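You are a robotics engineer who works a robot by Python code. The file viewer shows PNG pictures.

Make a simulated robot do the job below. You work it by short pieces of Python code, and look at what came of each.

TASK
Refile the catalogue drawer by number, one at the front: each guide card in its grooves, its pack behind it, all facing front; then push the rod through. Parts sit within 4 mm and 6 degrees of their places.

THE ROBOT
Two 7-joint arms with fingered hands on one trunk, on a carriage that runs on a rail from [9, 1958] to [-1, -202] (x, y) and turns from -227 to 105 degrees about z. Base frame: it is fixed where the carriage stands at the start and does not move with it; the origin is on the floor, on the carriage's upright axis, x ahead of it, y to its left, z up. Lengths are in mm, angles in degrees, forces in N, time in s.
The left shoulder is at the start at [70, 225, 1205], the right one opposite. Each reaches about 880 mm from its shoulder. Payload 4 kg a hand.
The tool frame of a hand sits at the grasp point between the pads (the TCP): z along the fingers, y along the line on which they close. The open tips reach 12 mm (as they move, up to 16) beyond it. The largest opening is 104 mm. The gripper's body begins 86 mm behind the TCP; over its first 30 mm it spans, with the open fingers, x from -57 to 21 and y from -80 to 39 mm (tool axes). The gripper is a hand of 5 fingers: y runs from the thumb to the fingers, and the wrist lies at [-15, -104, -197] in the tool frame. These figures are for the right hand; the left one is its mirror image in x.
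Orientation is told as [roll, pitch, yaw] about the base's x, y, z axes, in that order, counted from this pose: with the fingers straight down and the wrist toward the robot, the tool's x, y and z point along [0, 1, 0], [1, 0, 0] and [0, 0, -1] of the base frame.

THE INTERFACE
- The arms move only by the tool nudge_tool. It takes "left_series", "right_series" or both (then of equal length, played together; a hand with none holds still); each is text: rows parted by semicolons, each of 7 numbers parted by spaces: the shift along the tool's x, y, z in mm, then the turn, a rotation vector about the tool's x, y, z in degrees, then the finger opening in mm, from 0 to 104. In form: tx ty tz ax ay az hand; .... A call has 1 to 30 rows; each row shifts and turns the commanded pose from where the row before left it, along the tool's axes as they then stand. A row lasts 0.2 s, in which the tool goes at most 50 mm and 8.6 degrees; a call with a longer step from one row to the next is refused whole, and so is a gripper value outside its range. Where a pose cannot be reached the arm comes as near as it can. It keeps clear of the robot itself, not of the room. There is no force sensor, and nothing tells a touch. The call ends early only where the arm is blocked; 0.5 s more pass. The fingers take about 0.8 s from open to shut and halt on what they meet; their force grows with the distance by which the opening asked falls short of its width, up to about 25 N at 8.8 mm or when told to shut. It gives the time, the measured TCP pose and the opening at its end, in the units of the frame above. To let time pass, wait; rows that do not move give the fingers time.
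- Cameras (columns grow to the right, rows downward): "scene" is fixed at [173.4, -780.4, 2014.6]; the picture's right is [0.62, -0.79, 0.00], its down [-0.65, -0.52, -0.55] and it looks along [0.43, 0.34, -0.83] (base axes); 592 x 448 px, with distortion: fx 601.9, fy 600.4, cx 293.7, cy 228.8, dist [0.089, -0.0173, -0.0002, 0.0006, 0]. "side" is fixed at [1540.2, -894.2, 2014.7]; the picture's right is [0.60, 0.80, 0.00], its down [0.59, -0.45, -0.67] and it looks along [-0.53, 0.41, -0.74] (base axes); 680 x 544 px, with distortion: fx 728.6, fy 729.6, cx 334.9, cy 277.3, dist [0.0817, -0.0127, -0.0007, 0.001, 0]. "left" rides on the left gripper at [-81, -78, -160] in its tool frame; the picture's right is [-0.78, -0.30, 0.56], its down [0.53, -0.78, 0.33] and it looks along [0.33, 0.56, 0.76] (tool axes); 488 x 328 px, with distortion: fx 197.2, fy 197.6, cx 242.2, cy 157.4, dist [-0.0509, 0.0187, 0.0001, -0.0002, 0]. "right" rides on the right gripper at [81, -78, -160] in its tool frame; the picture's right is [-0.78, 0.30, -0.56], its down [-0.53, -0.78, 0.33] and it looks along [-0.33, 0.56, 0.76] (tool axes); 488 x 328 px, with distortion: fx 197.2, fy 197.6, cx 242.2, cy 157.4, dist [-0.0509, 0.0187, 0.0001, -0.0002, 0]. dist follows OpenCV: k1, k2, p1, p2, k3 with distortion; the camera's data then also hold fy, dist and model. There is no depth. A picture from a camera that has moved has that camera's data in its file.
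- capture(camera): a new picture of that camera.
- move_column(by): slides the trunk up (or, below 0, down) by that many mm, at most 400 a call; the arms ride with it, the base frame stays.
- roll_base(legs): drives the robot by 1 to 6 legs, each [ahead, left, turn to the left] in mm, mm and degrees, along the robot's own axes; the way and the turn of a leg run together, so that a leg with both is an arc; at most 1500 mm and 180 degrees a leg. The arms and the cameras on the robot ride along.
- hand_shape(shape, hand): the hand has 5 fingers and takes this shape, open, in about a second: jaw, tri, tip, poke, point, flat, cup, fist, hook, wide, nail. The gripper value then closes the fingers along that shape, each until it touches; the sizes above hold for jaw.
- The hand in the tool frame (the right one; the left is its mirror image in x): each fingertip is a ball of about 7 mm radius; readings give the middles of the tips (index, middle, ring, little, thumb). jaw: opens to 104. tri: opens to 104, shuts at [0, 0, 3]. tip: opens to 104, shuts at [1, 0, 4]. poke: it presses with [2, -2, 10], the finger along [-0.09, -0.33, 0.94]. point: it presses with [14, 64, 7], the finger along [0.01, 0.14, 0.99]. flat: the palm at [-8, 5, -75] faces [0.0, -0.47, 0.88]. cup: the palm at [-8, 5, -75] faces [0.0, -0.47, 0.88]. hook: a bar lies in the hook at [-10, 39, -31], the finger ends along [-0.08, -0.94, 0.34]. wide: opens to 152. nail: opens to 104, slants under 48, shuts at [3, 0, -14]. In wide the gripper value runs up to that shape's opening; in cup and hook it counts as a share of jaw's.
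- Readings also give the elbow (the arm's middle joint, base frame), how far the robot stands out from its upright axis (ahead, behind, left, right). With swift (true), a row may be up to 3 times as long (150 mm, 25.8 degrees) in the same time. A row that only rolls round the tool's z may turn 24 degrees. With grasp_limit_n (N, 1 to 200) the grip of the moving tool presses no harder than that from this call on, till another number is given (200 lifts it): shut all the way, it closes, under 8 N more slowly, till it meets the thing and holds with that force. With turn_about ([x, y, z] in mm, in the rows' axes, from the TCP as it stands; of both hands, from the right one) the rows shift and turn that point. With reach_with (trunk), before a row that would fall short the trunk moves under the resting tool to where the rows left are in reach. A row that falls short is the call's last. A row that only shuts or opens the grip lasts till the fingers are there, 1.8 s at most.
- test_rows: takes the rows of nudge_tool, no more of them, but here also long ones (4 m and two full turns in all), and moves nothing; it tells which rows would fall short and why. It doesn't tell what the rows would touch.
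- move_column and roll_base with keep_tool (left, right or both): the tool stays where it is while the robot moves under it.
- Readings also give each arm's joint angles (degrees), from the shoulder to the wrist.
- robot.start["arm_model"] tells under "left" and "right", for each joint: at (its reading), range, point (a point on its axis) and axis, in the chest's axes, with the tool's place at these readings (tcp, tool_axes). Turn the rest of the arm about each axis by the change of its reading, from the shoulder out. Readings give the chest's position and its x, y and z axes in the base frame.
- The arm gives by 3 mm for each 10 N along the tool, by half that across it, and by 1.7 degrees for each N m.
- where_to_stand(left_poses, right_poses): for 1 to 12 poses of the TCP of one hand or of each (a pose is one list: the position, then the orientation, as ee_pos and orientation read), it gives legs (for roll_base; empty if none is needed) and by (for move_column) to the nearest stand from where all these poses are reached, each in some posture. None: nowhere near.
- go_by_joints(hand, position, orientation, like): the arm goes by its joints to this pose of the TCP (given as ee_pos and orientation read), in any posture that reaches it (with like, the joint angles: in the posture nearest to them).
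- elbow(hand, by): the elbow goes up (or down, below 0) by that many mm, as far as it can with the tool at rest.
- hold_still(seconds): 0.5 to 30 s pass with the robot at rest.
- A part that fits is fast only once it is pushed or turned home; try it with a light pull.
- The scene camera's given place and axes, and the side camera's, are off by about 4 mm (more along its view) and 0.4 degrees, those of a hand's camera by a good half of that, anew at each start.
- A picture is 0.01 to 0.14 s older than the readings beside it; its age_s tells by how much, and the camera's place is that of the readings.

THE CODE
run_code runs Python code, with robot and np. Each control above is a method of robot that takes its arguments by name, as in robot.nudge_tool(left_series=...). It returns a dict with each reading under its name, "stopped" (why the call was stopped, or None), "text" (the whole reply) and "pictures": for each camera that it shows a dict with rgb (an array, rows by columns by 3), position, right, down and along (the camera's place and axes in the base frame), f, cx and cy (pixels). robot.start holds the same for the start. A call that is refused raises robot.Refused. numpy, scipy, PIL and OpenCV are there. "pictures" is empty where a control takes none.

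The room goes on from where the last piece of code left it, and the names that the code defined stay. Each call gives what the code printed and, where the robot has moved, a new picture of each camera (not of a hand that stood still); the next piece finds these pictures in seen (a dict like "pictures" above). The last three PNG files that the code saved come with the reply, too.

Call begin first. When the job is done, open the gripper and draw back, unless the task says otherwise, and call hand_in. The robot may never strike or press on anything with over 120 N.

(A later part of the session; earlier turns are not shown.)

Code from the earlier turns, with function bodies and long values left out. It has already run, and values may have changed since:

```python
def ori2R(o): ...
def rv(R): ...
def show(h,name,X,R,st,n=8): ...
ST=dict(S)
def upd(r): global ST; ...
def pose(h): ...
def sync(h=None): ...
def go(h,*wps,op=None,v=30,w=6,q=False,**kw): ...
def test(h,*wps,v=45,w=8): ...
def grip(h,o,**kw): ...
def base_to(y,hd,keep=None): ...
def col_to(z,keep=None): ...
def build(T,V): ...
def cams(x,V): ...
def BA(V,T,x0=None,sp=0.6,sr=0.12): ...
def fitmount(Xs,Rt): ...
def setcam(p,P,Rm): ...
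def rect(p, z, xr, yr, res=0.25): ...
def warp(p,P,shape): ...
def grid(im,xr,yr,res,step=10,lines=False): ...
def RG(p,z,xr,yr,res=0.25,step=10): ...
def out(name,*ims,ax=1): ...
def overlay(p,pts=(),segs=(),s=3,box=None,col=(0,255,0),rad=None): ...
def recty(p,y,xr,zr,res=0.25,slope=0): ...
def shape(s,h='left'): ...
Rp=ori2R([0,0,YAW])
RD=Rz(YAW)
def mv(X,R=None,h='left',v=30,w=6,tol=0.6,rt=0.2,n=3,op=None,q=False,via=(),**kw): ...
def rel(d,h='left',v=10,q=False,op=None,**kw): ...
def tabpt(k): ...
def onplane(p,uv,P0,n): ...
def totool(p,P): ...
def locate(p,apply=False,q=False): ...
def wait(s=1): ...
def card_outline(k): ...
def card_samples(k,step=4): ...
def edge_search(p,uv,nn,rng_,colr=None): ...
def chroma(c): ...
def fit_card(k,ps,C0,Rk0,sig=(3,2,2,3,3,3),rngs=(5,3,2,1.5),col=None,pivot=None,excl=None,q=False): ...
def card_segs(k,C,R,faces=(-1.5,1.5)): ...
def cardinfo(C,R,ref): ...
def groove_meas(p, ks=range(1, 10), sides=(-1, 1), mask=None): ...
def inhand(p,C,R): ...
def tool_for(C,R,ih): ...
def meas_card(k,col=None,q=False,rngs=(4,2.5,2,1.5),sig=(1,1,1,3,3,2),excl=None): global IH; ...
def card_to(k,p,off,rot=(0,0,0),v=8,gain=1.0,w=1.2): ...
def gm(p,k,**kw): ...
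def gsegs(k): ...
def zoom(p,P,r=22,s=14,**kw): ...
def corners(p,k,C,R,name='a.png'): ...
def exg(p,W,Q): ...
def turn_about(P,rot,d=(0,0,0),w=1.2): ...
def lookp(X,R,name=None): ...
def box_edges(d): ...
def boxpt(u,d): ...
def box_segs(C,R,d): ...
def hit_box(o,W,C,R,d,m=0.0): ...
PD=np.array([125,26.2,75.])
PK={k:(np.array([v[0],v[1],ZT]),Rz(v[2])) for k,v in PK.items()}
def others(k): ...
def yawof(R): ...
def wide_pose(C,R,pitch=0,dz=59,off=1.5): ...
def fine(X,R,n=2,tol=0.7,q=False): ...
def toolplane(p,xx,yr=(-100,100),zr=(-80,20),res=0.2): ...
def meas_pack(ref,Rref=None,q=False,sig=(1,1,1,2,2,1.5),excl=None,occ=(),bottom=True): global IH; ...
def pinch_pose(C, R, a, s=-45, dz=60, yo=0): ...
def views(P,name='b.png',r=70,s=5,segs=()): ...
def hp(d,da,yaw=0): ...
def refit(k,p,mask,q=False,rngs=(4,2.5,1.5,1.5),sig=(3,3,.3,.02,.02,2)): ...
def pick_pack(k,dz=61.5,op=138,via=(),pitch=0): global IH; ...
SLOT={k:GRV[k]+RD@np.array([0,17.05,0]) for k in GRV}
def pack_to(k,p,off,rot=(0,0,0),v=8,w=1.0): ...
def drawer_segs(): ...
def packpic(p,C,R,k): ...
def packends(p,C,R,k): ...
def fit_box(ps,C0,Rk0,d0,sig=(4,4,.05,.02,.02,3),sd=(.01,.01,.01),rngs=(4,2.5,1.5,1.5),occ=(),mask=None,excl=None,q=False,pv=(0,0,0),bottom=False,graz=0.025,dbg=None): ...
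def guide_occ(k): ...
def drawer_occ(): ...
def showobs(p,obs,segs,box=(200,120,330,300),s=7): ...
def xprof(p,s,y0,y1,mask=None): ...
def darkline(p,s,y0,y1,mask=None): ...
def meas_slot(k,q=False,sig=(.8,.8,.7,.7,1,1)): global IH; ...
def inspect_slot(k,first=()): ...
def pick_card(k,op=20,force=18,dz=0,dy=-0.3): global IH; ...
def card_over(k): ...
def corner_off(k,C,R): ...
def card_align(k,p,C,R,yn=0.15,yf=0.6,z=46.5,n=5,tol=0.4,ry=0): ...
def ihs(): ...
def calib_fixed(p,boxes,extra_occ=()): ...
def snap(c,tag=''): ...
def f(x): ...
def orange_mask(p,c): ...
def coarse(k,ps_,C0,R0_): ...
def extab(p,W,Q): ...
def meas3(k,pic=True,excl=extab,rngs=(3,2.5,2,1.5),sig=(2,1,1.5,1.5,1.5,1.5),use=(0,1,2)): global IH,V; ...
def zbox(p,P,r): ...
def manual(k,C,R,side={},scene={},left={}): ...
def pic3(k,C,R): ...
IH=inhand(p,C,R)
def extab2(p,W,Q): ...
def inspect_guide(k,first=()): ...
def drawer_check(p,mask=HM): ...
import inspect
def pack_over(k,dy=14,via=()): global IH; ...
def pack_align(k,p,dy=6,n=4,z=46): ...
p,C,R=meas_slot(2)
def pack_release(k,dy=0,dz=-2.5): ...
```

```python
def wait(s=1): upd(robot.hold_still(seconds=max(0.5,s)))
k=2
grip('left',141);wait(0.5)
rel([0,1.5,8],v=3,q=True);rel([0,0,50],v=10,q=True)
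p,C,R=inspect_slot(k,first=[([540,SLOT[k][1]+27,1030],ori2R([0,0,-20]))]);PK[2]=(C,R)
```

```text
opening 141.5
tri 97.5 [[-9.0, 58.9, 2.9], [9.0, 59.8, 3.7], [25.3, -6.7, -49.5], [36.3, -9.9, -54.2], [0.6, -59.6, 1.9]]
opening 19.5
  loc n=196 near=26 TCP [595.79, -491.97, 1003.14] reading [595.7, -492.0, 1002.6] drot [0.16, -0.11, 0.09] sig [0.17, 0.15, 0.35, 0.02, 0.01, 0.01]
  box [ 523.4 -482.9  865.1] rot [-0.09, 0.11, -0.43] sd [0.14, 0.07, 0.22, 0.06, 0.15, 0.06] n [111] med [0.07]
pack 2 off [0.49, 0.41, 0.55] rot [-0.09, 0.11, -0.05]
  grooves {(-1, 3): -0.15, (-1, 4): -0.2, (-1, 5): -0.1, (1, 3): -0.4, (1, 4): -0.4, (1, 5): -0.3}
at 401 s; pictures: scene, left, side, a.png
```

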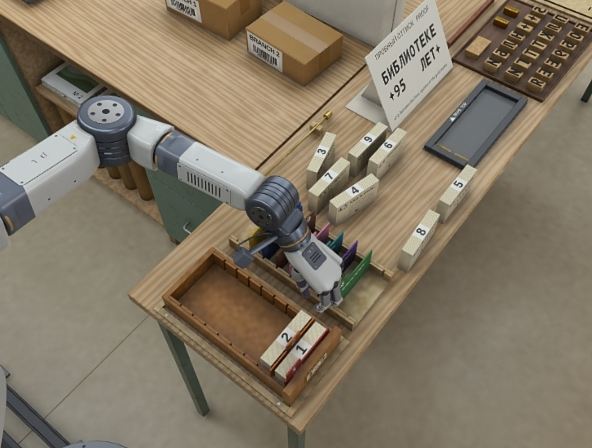

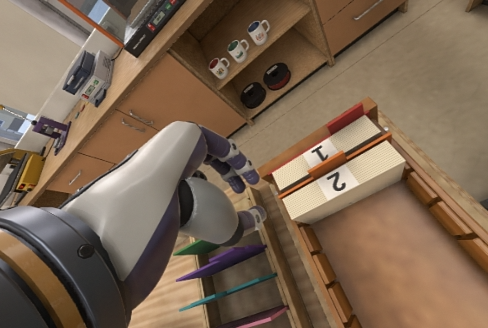

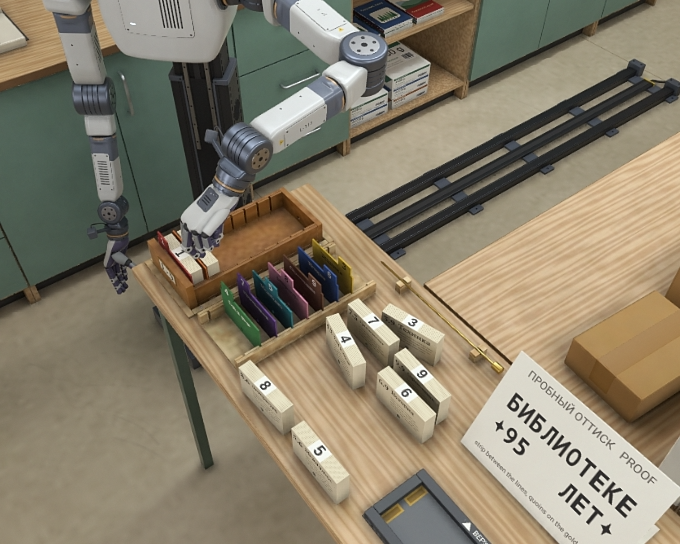

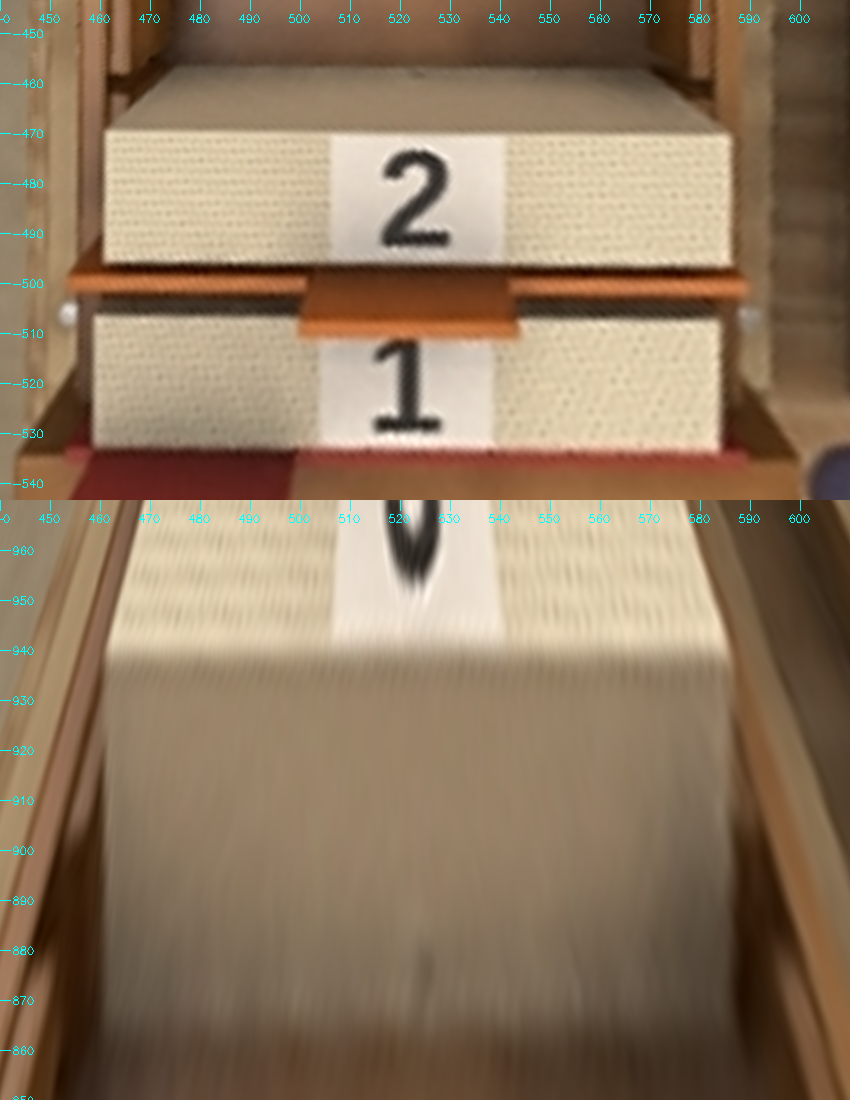

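```python
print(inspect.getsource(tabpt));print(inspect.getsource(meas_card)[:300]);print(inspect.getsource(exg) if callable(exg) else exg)
p,C,R=pick_card(3,op=14,force=10,dz=1)
```

```text
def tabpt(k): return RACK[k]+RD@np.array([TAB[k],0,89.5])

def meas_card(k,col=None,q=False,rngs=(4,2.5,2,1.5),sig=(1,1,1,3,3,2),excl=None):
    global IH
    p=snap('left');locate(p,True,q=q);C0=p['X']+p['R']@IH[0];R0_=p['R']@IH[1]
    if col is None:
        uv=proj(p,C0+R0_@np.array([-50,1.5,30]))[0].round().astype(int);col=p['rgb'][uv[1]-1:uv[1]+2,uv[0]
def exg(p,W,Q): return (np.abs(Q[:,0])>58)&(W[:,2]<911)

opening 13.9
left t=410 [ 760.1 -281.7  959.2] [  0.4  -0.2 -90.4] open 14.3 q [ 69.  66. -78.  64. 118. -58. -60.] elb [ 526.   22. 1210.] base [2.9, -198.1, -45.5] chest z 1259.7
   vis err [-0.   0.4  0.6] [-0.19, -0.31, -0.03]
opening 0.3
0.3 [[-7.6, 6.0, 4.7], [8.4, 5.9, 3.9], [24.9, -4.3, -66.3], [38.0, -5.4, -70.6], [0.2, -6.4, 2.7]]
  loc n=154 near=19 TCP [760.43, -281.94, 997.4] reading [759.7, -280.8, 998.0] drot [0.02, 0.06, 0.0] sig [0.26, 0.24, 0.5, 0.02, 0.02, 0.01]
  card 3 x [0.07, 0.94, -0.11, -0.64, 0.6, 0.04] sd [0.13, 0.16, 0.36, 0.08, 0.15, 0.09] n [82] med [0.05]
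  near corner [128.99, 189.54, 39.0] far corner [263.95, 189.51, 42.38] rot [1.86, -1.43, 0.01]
at 415 s; pictures: scene, left, side, a.png
```

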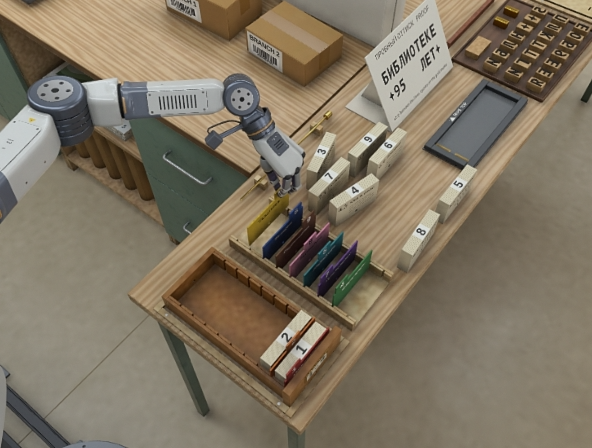

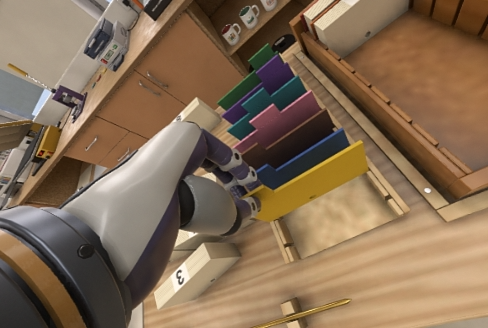

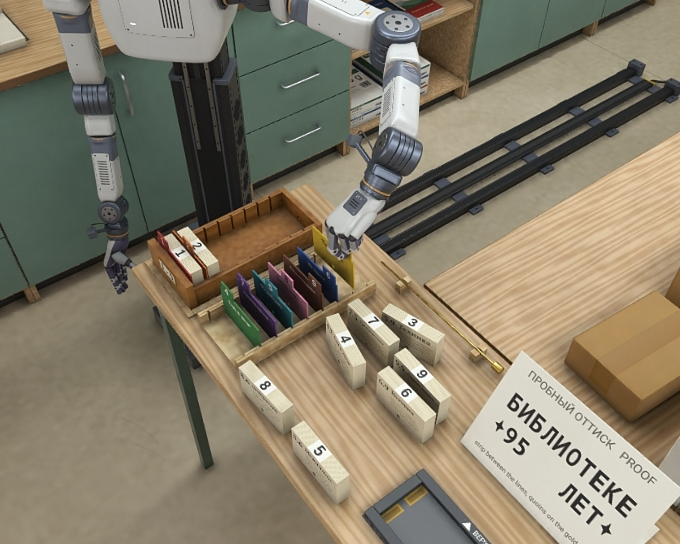

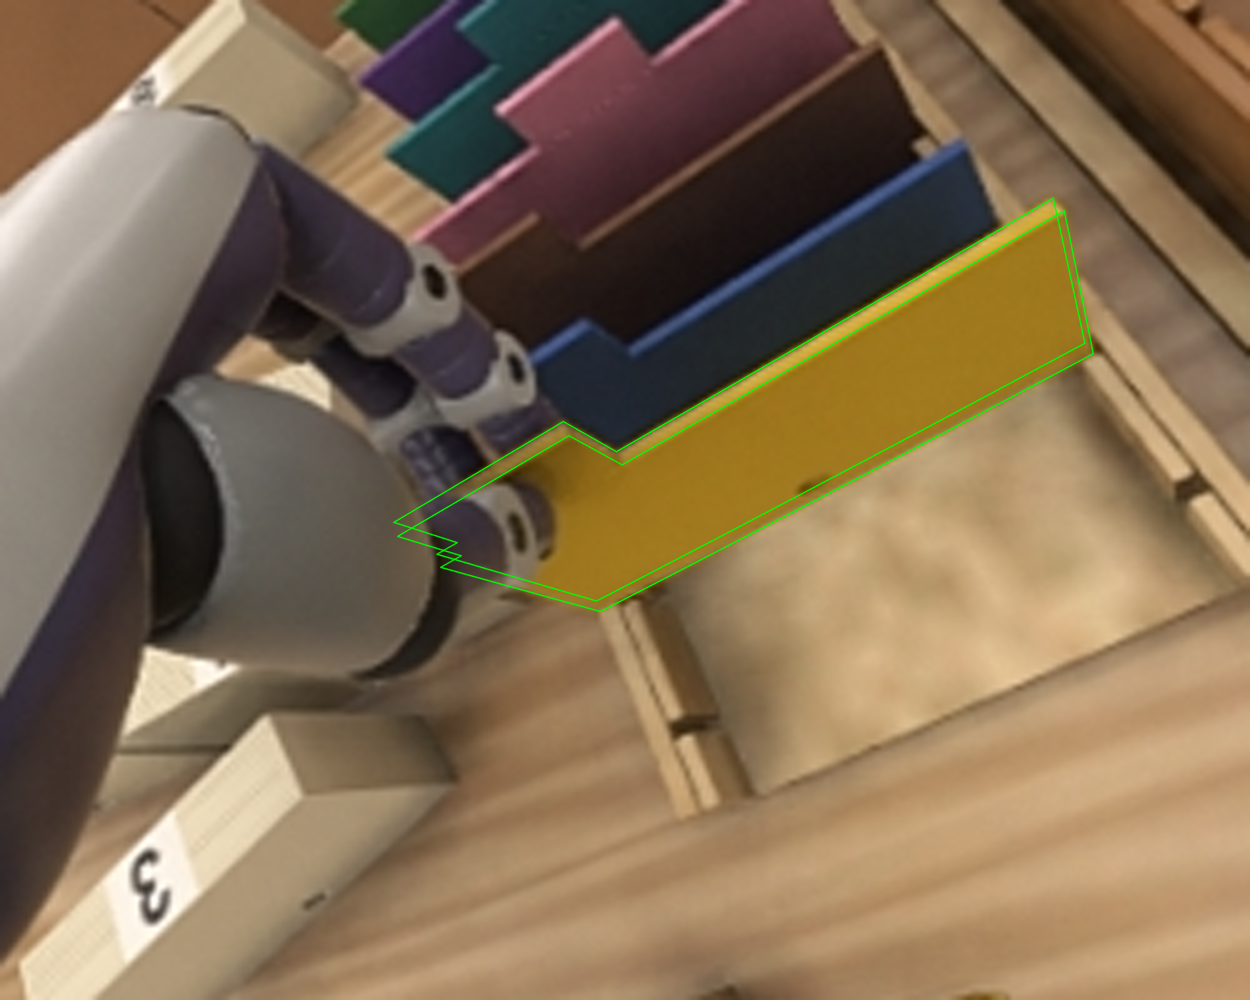

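```python
p,C,R=card_over(3)
p,C,R=card_align(3,p,C,R,yn=0.0,yf=0.5);corners(p,3,C,R)
```

```text
near corner [-65.39, 10.79, 53.25] far corner [69.61, 10.38, 52.94] rot [1.65, 0.13, -0.18]
  near corner [-66.34, -1.6, 47.38] far corner [68.64, -1.0, 49.63] rot [-1.13, -0.96, 0.24]
  near corner [-67.49, -1.69, 46.18] far corner [67.5, -0.3, 46.78] rot [-0.46, -0.26, 0.59]
  near corner [-66.96, 1.1, 46.0] far corner [68.04, 1.47, 46.04] rot [-0.14, -0.02, 0.16]
  near corner [-68.23, 0.09, 46.78] far corner [66.77, 0.31, 46.73] rot [-0.12, 0.02, 0.09]
  grooves {(-1, 3): 1.4, (-1, 4): -0.3, (-1, 5): -0.2, (-1, 6): -0.05, (1, 4): -0.5, (1, 5): -0.4, (1, 6): -0.2}
at 429 s; pictures: scene, left, side, a.png
```

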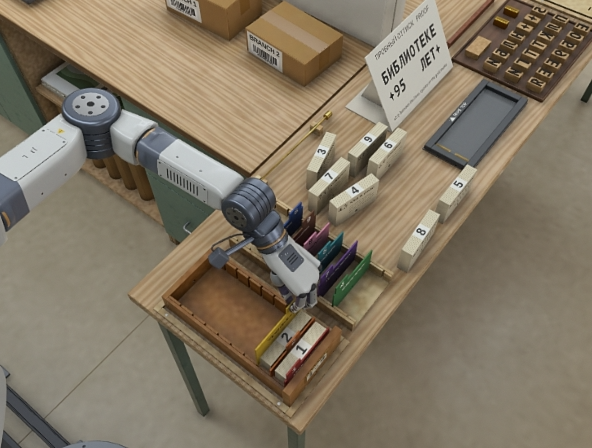

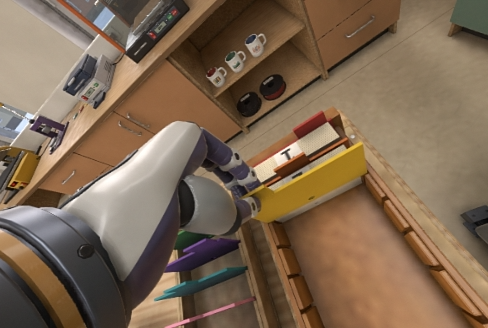

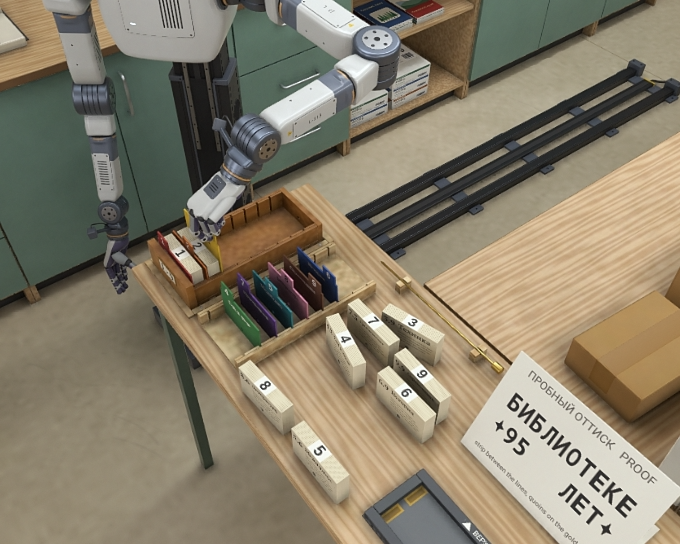

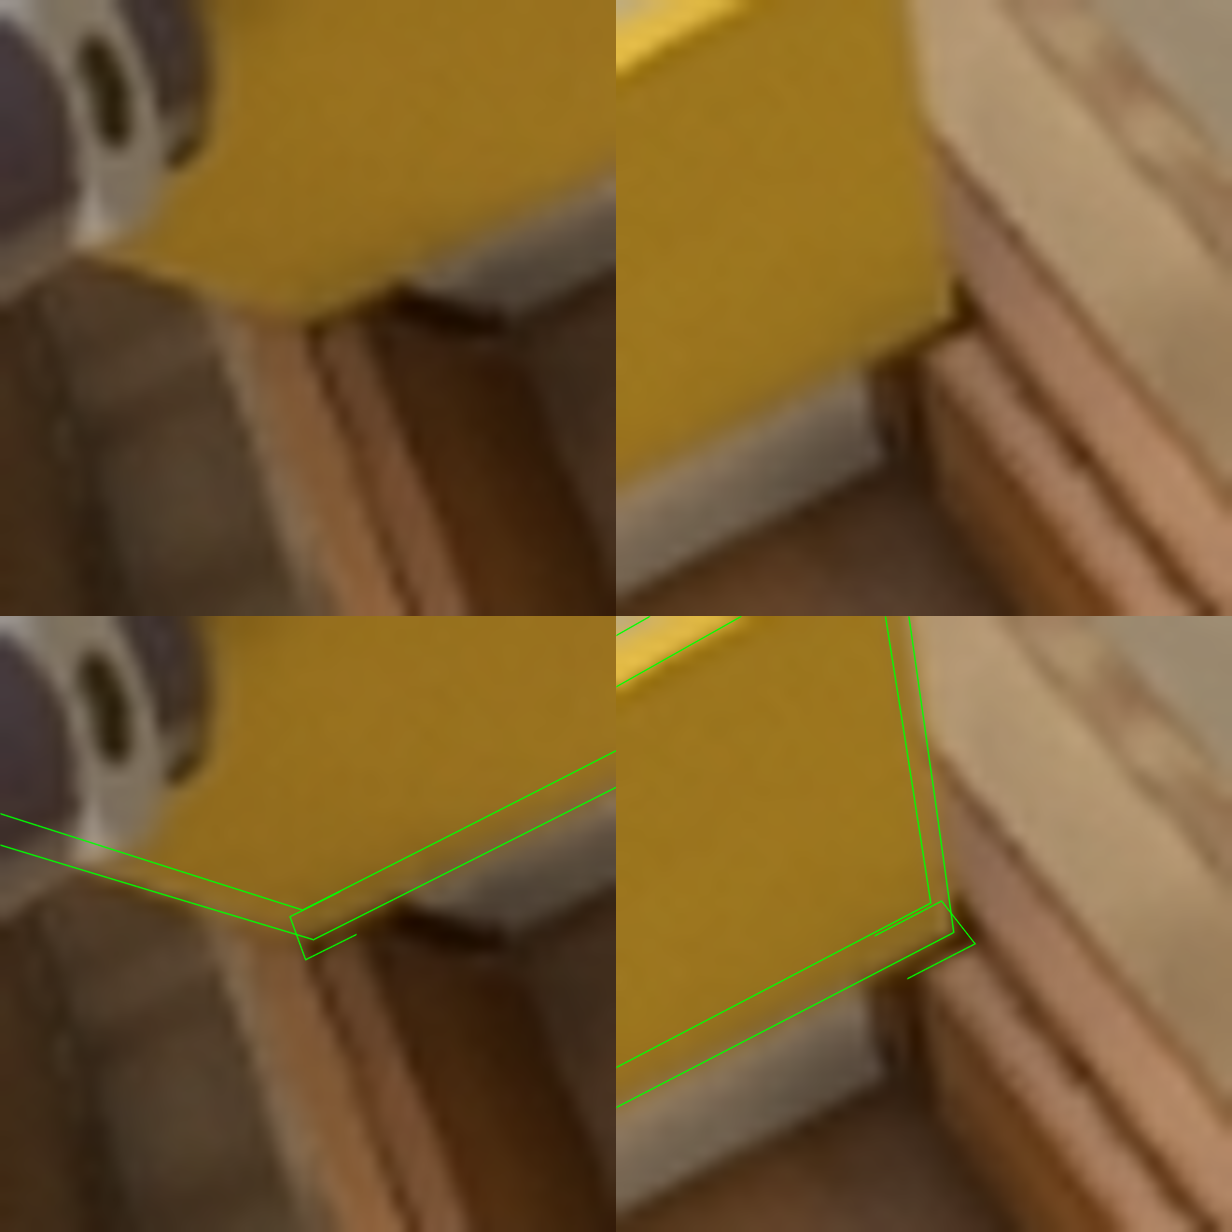

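```python
rel([0.3,0,-7],v=2.5,q=True);wait(1);p,C,R=meas_card(3,q=True,excl=exg,rngs=(3,2,1.5,1.2));corners(p,3,C,R);print(IH[0],ST['left_fingertips'])
```

```text
near corner [-67.95, -0.25, 39.72] far corner [67.05, 0.55, 39.85] rot [-0.24, -0.06, 0.34]
[-38.   -4.   92.4] [[-7.6, 6.0, 4.7], [9.3, 6.5, 2.2], [24.9, -4.3, -66.3], [38.0, -5.4, -70.6], [0.2, -6.4, 2.7]]
at 430 s; pictures: scene, left, side, a.png
```

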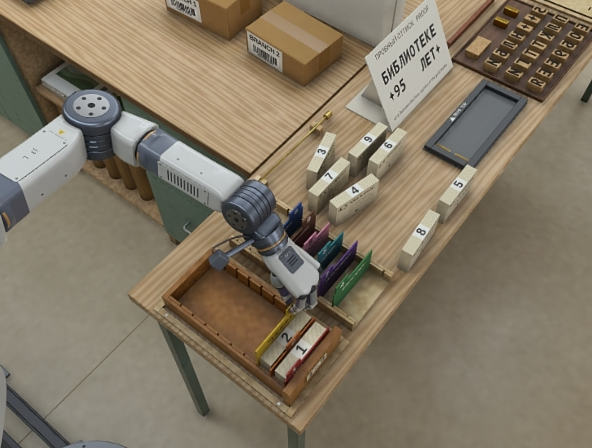

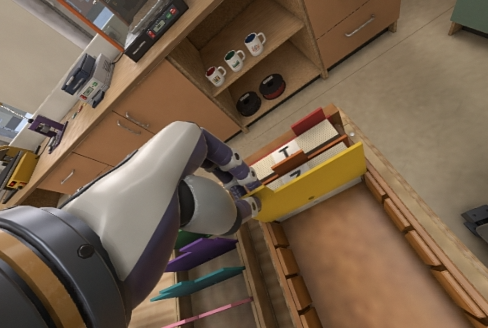

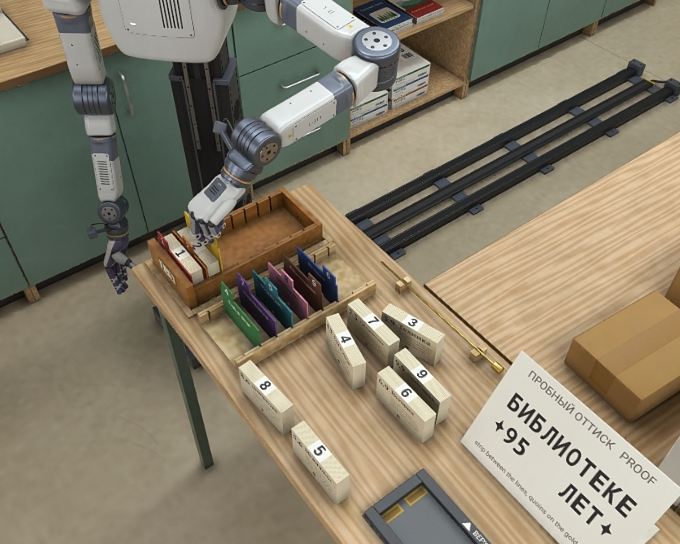

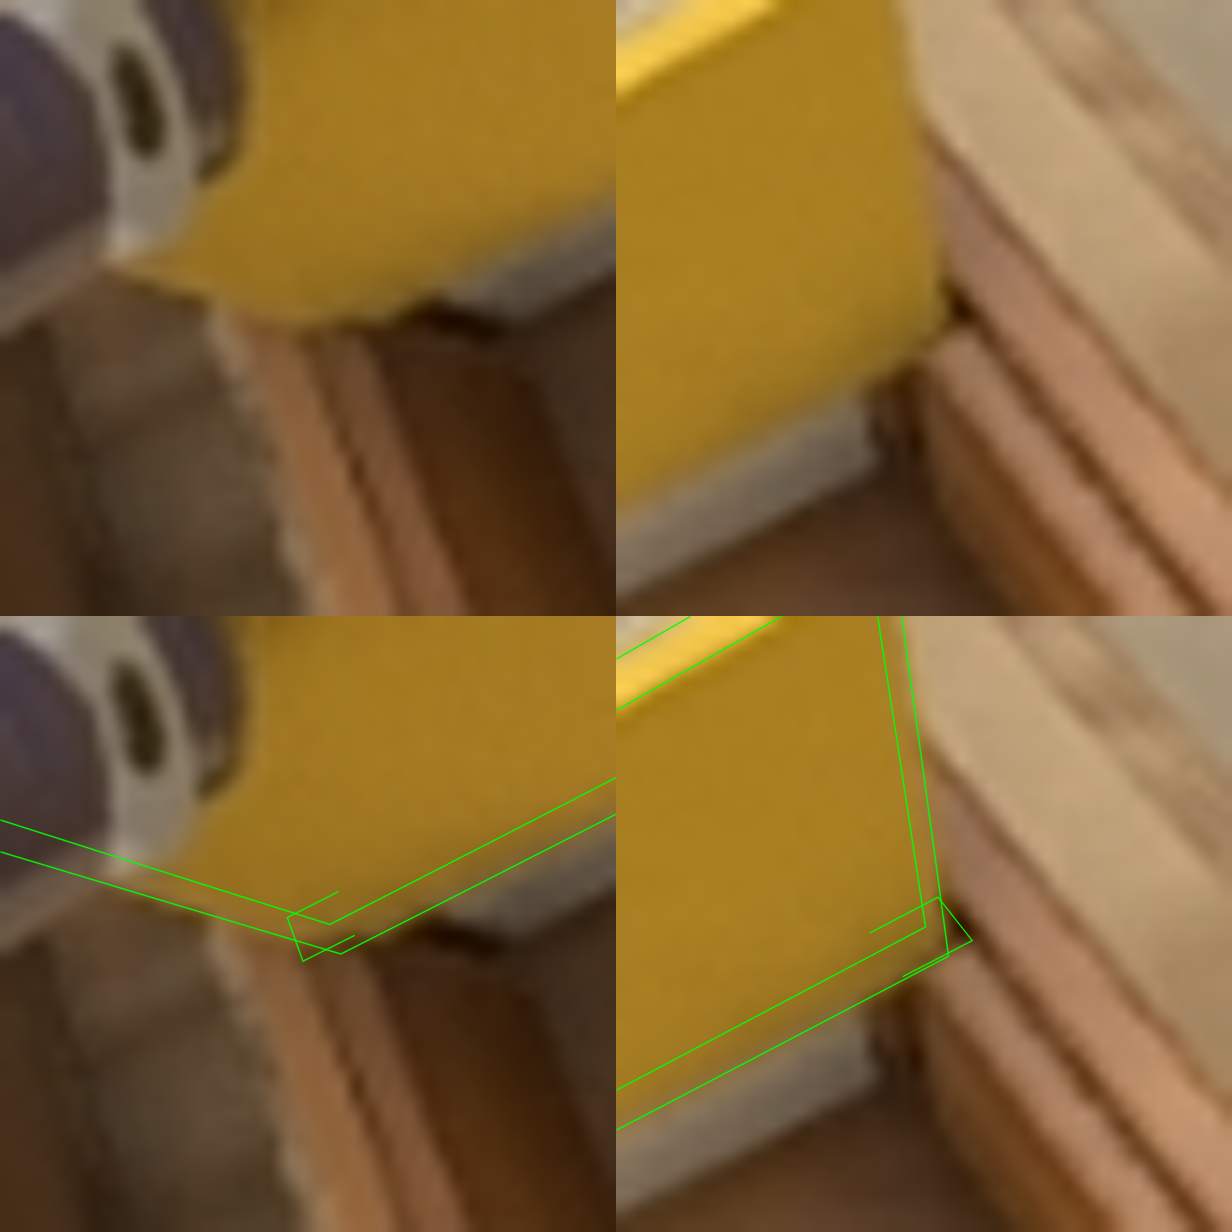

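```python
def card_down(k,p):
    card_to(k,p,[0,0.1,18],v=4,w=0.8);p,C,R=meas_card(k,q=True,excl=exg,rngs=(3,2,1.5,1.2));e=corner_off(k,C,R)
    if e[:,2].max()>22: raise RuntimeError('stuck')
    card_to(k,p,[0,0,1.5],v=4,w=0.8);p,C,R=meas_card(k,q=True,excl=exg,rngs=(3,2,1.5,1.2));print(IH[0],ST['left_fingertips'])
    return p,C,R
p,C,R=card_down(3,p);out('a.png',overlay(p,segs=card_segs(3,C,R),s=5,box=(150,100,400,300)))
```

```text
near corner [-66.88, 0.29, 16.55] far corner [68.12, 0.57, 17.1] rot [0.33, -0.23, 0.12]
  near corner [-67.38, 1.08, 3.85] far corner [67.62, 0.96, 3.43] rot [1.07, 0.18, -0.05]
[-38.2  -5.7  90.9] [[-7.6, 6.0, 4.7], [9.3, 6.5, 2.2], [24.9, -4.3, -66.3], [38.0, -5.4, -70.6], [0.2, -6.4, 2.7]]
at 435 s; pictures: scene, left, side, a.png
```

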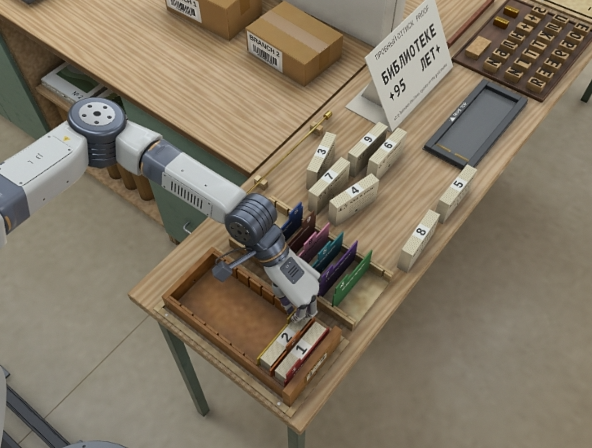

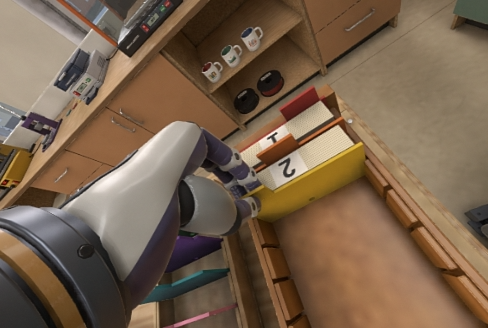

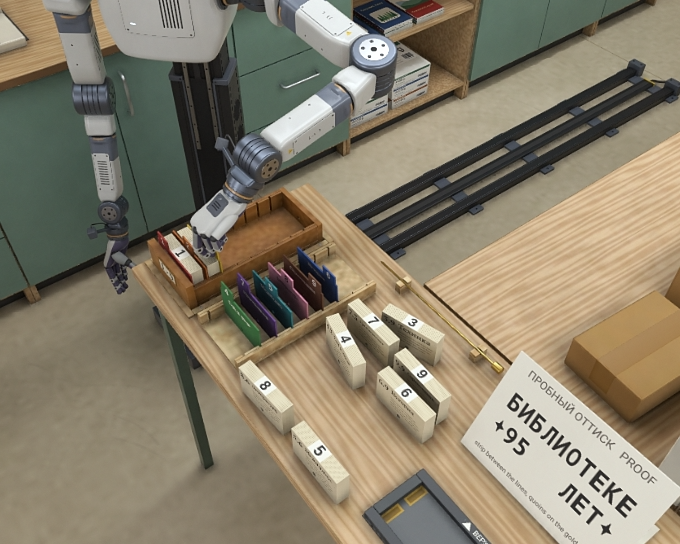

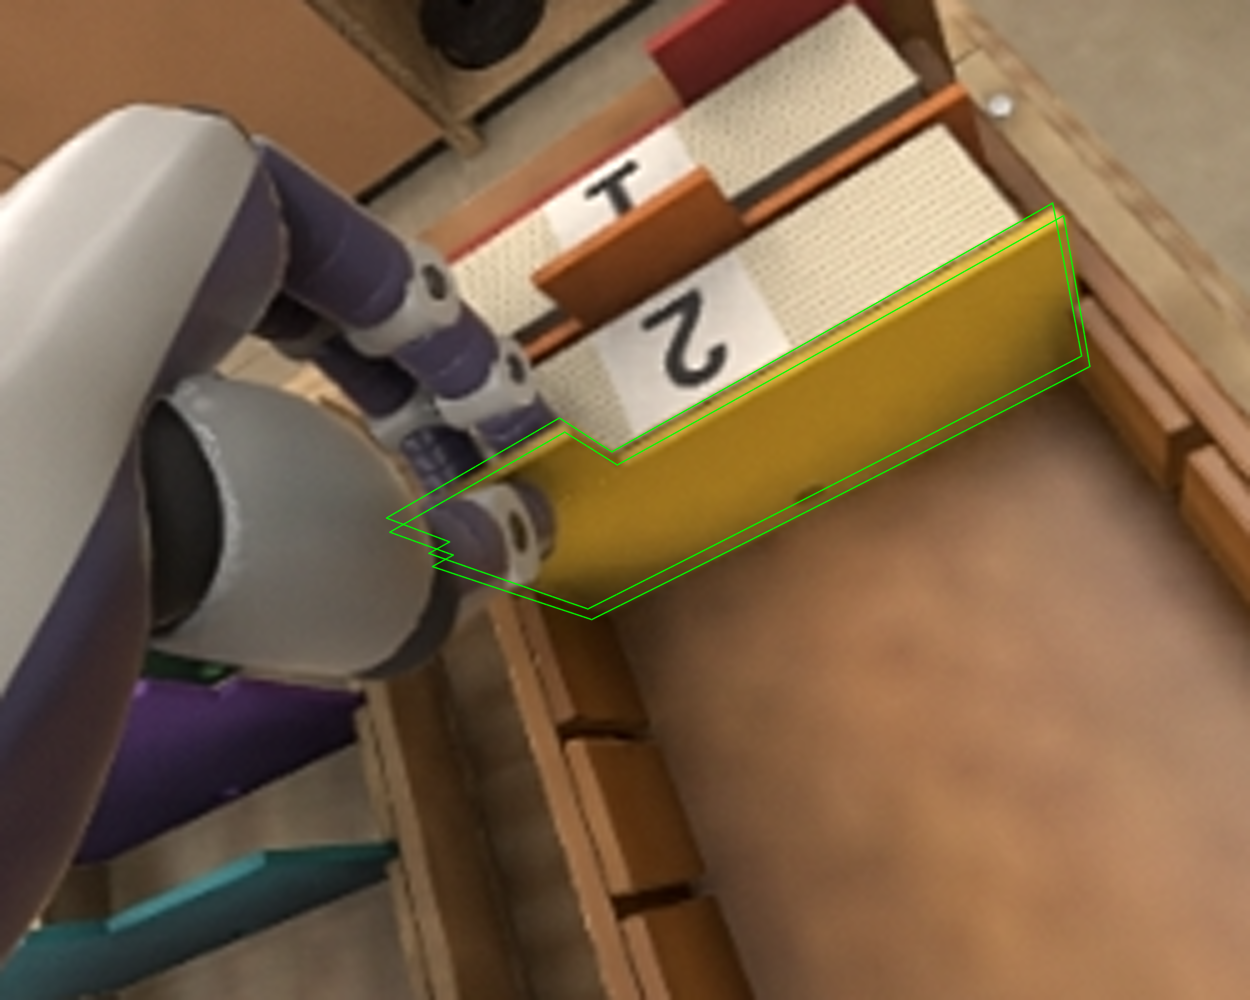

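```python
def card_release(k,dz=-2,dx=0):
    rel([dx,0,dz],v=2,q=True);wait(0.7);grip('left',16);wait(0.5)
    rel([0,0,12],v=4,q=True);rel([0,0,30],v=10,q=True)
    return inspect_guide(k)
p=card_release(3,-2)
```

```text
opening 15.6
opening 18.9
  loc n=218 near=51 TCP [589.11, -415.02, 1019.1] reading [588.0, -415.3, 1019.4] drot [-0.03, -0.09, 0.15] sig [0.13, 0.13, 0.23, 0.01, 0.02, 0.01]
centre [ 523.  -466.3  864.5]
at 442 s; pictures: scene, left, side, a.png
```

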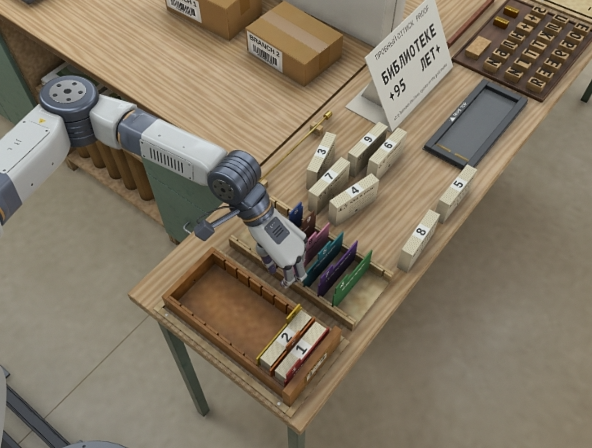

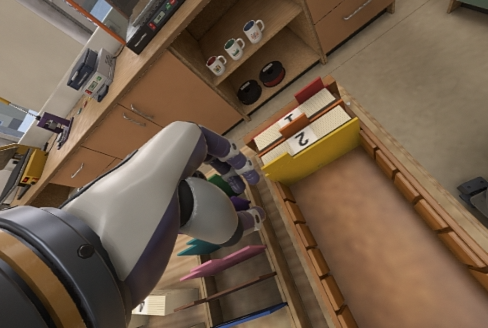

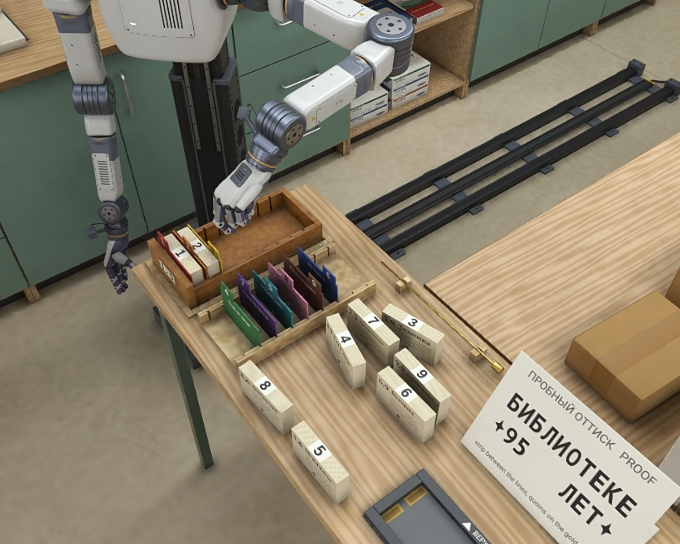

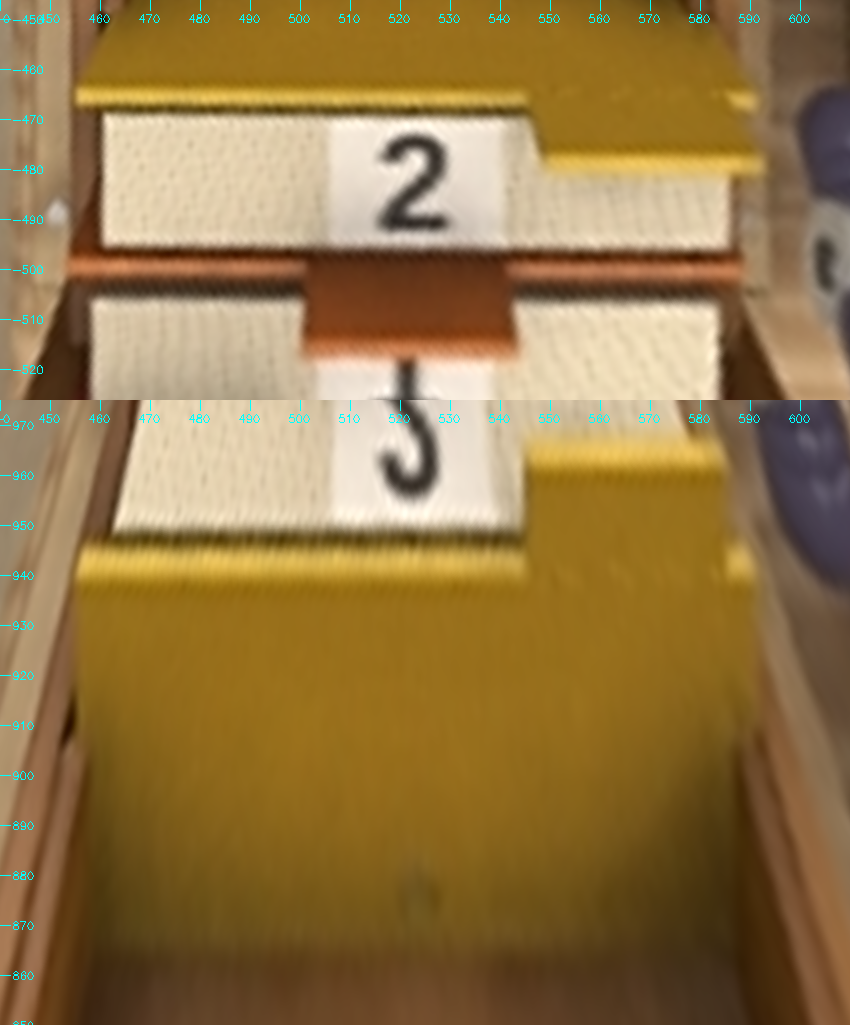

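```python
for k in (3,4,7,8):
    X,R=wide_pose(*PK[k],dz=61.5)
    for st in [(-198,-60,1160),(-198,-75,1160),(-198,-85,1160),(-198,-75,1130)]:
        show('left','pack%d'%k,X,R,st,n=4)
    show('left','pack%d hi'%k,np.r_[X[:2],1050],R,(-198,-75,1160),n=4)
for k in (3,5,7,9):
    X,R=wide_pose(SLOT[k],RD,dz=64)
    for st in [(-198,-46,1260),(-198,-30,1260),(-198,-30,1290)]:
        show('left','slot%d'%k,X,R,st,n=4);show('left','   hi',np.r_[X[:2],1050],R,st,n=4)
```

```text
left pack3 (-198, -60, 1160) margin 44 [ 74.  27.  72.  46. -66. -61.   6.] elbow [ 521. -307. 1086.]
left pack3 (-198, -75, 1160) margin 51 [  28.   96.  -49.   54. -106.   55. -118.] elbow [ 564. -121. 1186.]
left pack3 (-198, -85, 1160) margin 39 [-21.  65.  71.  53.  20. -76.  34.] elbow [ 541. -181. 1038.]
left pack3 (-198, -75, 1130) margin 52 [ 85.  43.  88.  54. -79. -55.  -8.] elbow [ 533. -372. 1110.]
left pack3 hi (-198, -75, 1160) margin 40 [ 36.  96. -27.  51.  61. -75.  49.] elbow [ 562. -118. 1193.]
left pack4 (-198, -60, 1160) margin 40 [ 49.  50.  -7.  56.  25. -75.  23.] elbow [ 543. -171. 1029.]
left pack4 (-198, -75, 1160) margin 53 [ 79.  30.  88.  65. -57. -62. -38.] elbow [ 487. -430. 1107.]
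left pack4 (-198, -85, 1160) margin 34 [  50.  107.  -78.   66.  -93.   40. -138.] elbow [ 554. -160. 1215.]
left pack4 (-198, -75, 1130) margin 50 [-14.  82.  25.  65.  57. -65.  36.] elbow [ 564. -128. 1087.]
left pack4 hi (-198, -75, 1160) margin 41 [-18.  89.  36.  63.  62. -74.  32.] elbow [ 569. -137. 1163.]
left pack7 (-198, -60, 1160) margin 52 [ 77.  75. -79.  64.  58. -63.  56.] elbow [ 563.  -77. 1139.]
left pack7 (-198, -75, 1160) margin 34 [ -0.  61.  41.  70.  25. -81.  32.] elbow [ 534. -143. 1009.]
left pack7 (-198, -85, 1160) margin 37 [114.  49. 105.  70.  89.  35. 135.] elbow [ 515. -416. 1241.]
left pack7 (-198, -75, 1130) margin 41 [ 66.  34.  74.  71. -47. -74. -21.] elbow [ 497. -397. 1023.]
left pack7 hi (-198, -75, 1160) margin 36 [ 82.  36.  67.  68. -58. -79. -23.] elbow [ 510. -407. 1129.]
left pack8 (-198, -60, 1160) FAIL 29 [  86.   27. -103.    6.   76.  -58.   52.] elbow [ 503. -347. 1132.]
left pack8 (-198, -75, 1160) margin 26 [ 67.  46.  -6.  28.  -2. -72.  43.] elbow [ 528. -364. 1083.]
left pack8 (-198, -85, 1160) margin 38 [ 60.  43.  49.  40. -41. -71.  24.] elbow [ 492. -438. 1054.]
left pack8 (-198, -75, 1130) margin 27 [ 82.  30.  69.  29. -79. -62.  26.] elbow [ 488. -433. 1096.]
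left pack8 hi (-198, -75, 1160) margin 21 [ 87.  38.  29.  23. -47. -76.  30.] elbow [ 512. -406. 1164.]
left slot3 (-198, -46, 1260) margin 14 [  66.   39.  -84.  107.   36. -101.  111.] elbow [ 530. -136. 1152.]
left    hi (-198, -46, 1260) margin 15 [  97.   40. -100.  112.   59. -100.  116.] elbow [ 546. -144. 1287.]
left slot3 (-198, -30, 1260) margin 14 [  29.   -9.  -30.   92.  -25. -101.   52.] elbow [ 295. -180.  976.]
left    hi (-198, -30, 1260) margin 29 [ 104.   16. -109.   97.   67.  -86.  113.] elbow [ 491. -135. 1334.]
left slot3 (-198, -30, 1290) FAIL 236 [ 23. -22.   3.  92. 123.  84. 171.] elbow [ 233. -219. 1008.]
left    hi (-198, -30, 1290) margin 30 [ 101.   15. -111.   97. -116.   85.  -65.] elbow [ 493. -140. 1349.]
left slot5 (-198, -46, 1260) margin 24 [  85.   49. -110.  119. -136.   91.  -56.] elbow [ 550.  -95. 1233.]
left    hi (-198, -46, 1260) margin 6 [-52. 141.  42. 124.  70. -77. 128.] elbow [ 513. -110. 1415.]
left slot5 (-198, -30, 1260) margin 19 [ 71.  29. -91. 105.  36. -96. 107.] elbow [ 498.  -58. 1161.]
left    hi (-198, -30, 1260) margin 1 [  32.  -17.  -16.  110.  143.  114. -154.] elbow [ 281. -224.  996.]
left slot5 (-198, -30, 1290) FAIL 192 [ -65.  146.   46.  110. -127.   70.  -43.] elbow [ 495.  -18. 1400.]
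left    hi (-198, -30, 1290) margin 4 [  28.  -15.  -18.  110.  145.  111. -150.] elbow [ 274. -206. 1011.]
left slot7 (-198, -46, 1260) margin 16 [  76.   62. -102.  128.   36.  -93.  119.] elbow [ 538.  -14. 1212.]
left    hi (-198, -46, 1260) margin 10 [ -41.  134.   29.  134. -114.   74.  -52.] elbow [ 502.  -49. 1431.]
left slot7 (-198, -30, 1260) margin 14 [  13.   -4.  -16.  116.  -27. -101.   34.] elbow [ 242. -113.  935.]
left    hi (-198, -30, 1260) margin 1 [  27.  -18.   -9.  121.  -40. -114.   14.] elbow [ 262. -213.  982.]
left slot7 (-198, -30, 1290) margin 19 [ 10.  -4. -15. 114. -27. -96.  35.] elbow [ 225. -105.  960.]
left    hi (-198, -30, 1290) margin 23 [  99.   39. -109.  121. -125.   90.  -65.] elbow [ 510.   -2. 1328.]
left slot9 (-198, -46, 1260) margin 8 [  -2.   -0.   12.  136.  -19. -101.   24.] elbow [216. -94. 920.]
left    hi (-198, -46, 1260) margin 2 [  65.   79.  -67.  142. -130.  103.  -77.] elbow [ 504.   79. 1231.]
left slot9 (-198, -30, 1260) margin 14 [   7.   -1.   -8.  125.  -22. -101.   27.] elbow [222. -78. 925.]
left    hi (-198, -30, 1260) margin 14 [ 89.  54. -92. 130.  52. -98. 104.] elbow [ 492.   82. 1257.]
left slot9 (-198, -30, 1290) margin 19 [  4.   1.  -9. 122. -21. -96.  31.] elbow [212. -60. 952.]
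left    hi (-198, -30, 1290) margin 14 [ 89.  54. -98. 130.  49. -95. 107.] elbow [ 493.   80. 1284.]
at 442 s; pictures: none, as the robot has not moved
```

```python
TR=np.array([790,-400,1055.])
def to_pack_stand(hd=-75,z=1160,R=None):
    sync('left');X,R_=pose('left')
    go('left',(np.r_[X[:2],max(X[2],1040)],R_),(TR,Rp if R is None else R),v=25,w=8,q=True)
    base_to(-200,hd,keep='left');col_to(z,keep='left')
to_pack_stand()
X,R=wide_pose(*PK[3],dz=61.5)
test('left',(np.r_[X[:2],1055],R),(X,R))
```

```text
[]
left t=450 [ 788.7 -407.8 1056.2] [ 0.  -0.3 -0.8] open 18.8 q [ 86.  98. -88.  93.  55. -76.  74.] elb [ 559.  -98. 1262.] base [1.8, -201.2, -75.5] chest z 1259.9
left t=452 [ 788.9 -407.2 1057.7] [ 0.  -0.3 -0.8] open 18.8 q [ 93.  96. -77.  90.  55. -91.  64.] elb [ 562. -110. 1166.] base [1.8, -201.2, -75.5] chest z 1161.0
every row is in reach
left fingertips at the last pose, as now bent (base frame): [[961.0, -265.0, 916.0], [957.0, -248.0, 916.0], [929.0, -238.0, 976.0], [924.0, -228.0, 982.0], [925.0, -264.0, 917.0]]
at 452 s; pictures: scene, right, left, side
```

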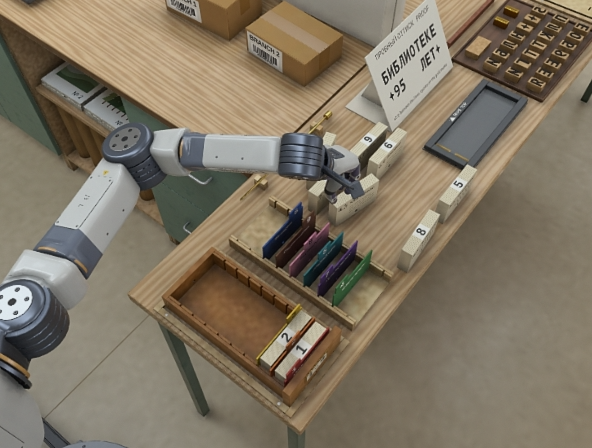

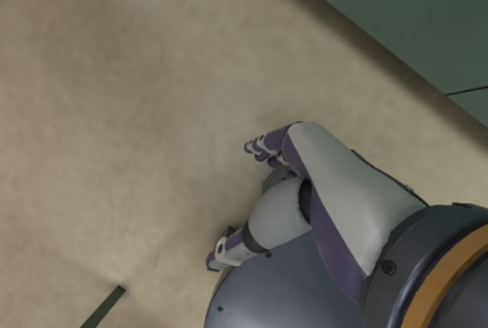

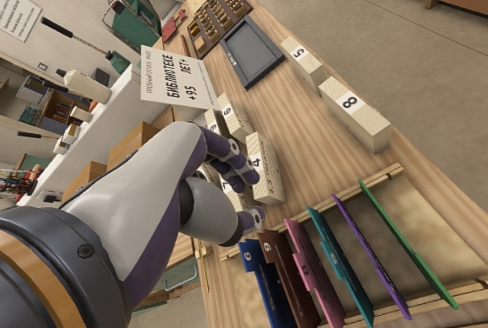

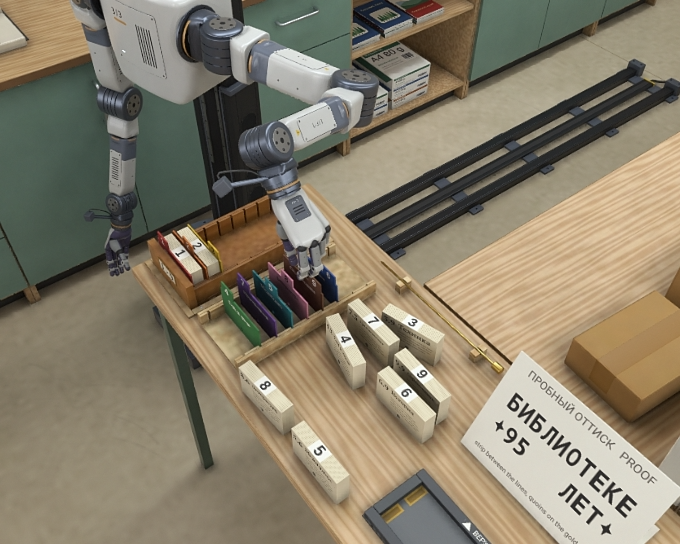

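```python
X,R=wide_pose(*PK[3],dz=61.5)
p,C,R=pick_pack(3,via=[(np.r_[X[:2],1045],R)])
```

```text
wide 147.1 [[-5.8, 79.4, -11.1], [10.9, 80.7, -12.1], [28.8, 72.9, -11.0], [47.1, 68.5, -28.1], [0.4, -82.3, -13.0]]
opening 139.8
  approach err [ 0.7 -1.  -1.6] [-0.1  0.   0.1]
  approach err [-0.9 -0.3  1. ] [-0.1 -0.   0. ]
  approach err [0.2 0.3 0.5] [-0.2 -0.   0.1]
opening 119.0
  loc n=69 near=1 TCP [942.36, -260.82, 937.12] reading [942.8, -259.8, 937.3] drot [-0.0, 0.04, 0.06] sig [0.37, 0.26, 0.36, 0.03, 0.06, 0.03]
  box [ 941.1 -258.   873.1] rot [1.37, 0.89, 14.85] sd [0.12, 0.12, 0.23, 0.09, 0.18, 0.09] n [116] med [0.23]
  pack off [-0.06, 1.36, 13.6] rot [1.47, 0.7, -0.13] IH [ 2.7 -0.4 64. ] open 117.9
[[-6.7, 69.0, -1.9], [9.4, 67.2, 1.1], [26.9, 59.9, 0.0], [43.8, 56.5, -18.9], [0.2, -69.3, -4.6]]
left t=466 [ 942.8 -259.8  937.3] [ 0.3  0.1 15.1] open 117.9 q [ 78.  95. -86.  53.  64. -62.  58.] elb [ 560. -113. 1164.] base [1.8, -201.2, -75.5] chest z 1161.0
at 467 s; pictures: scene, left, side, a.png
```

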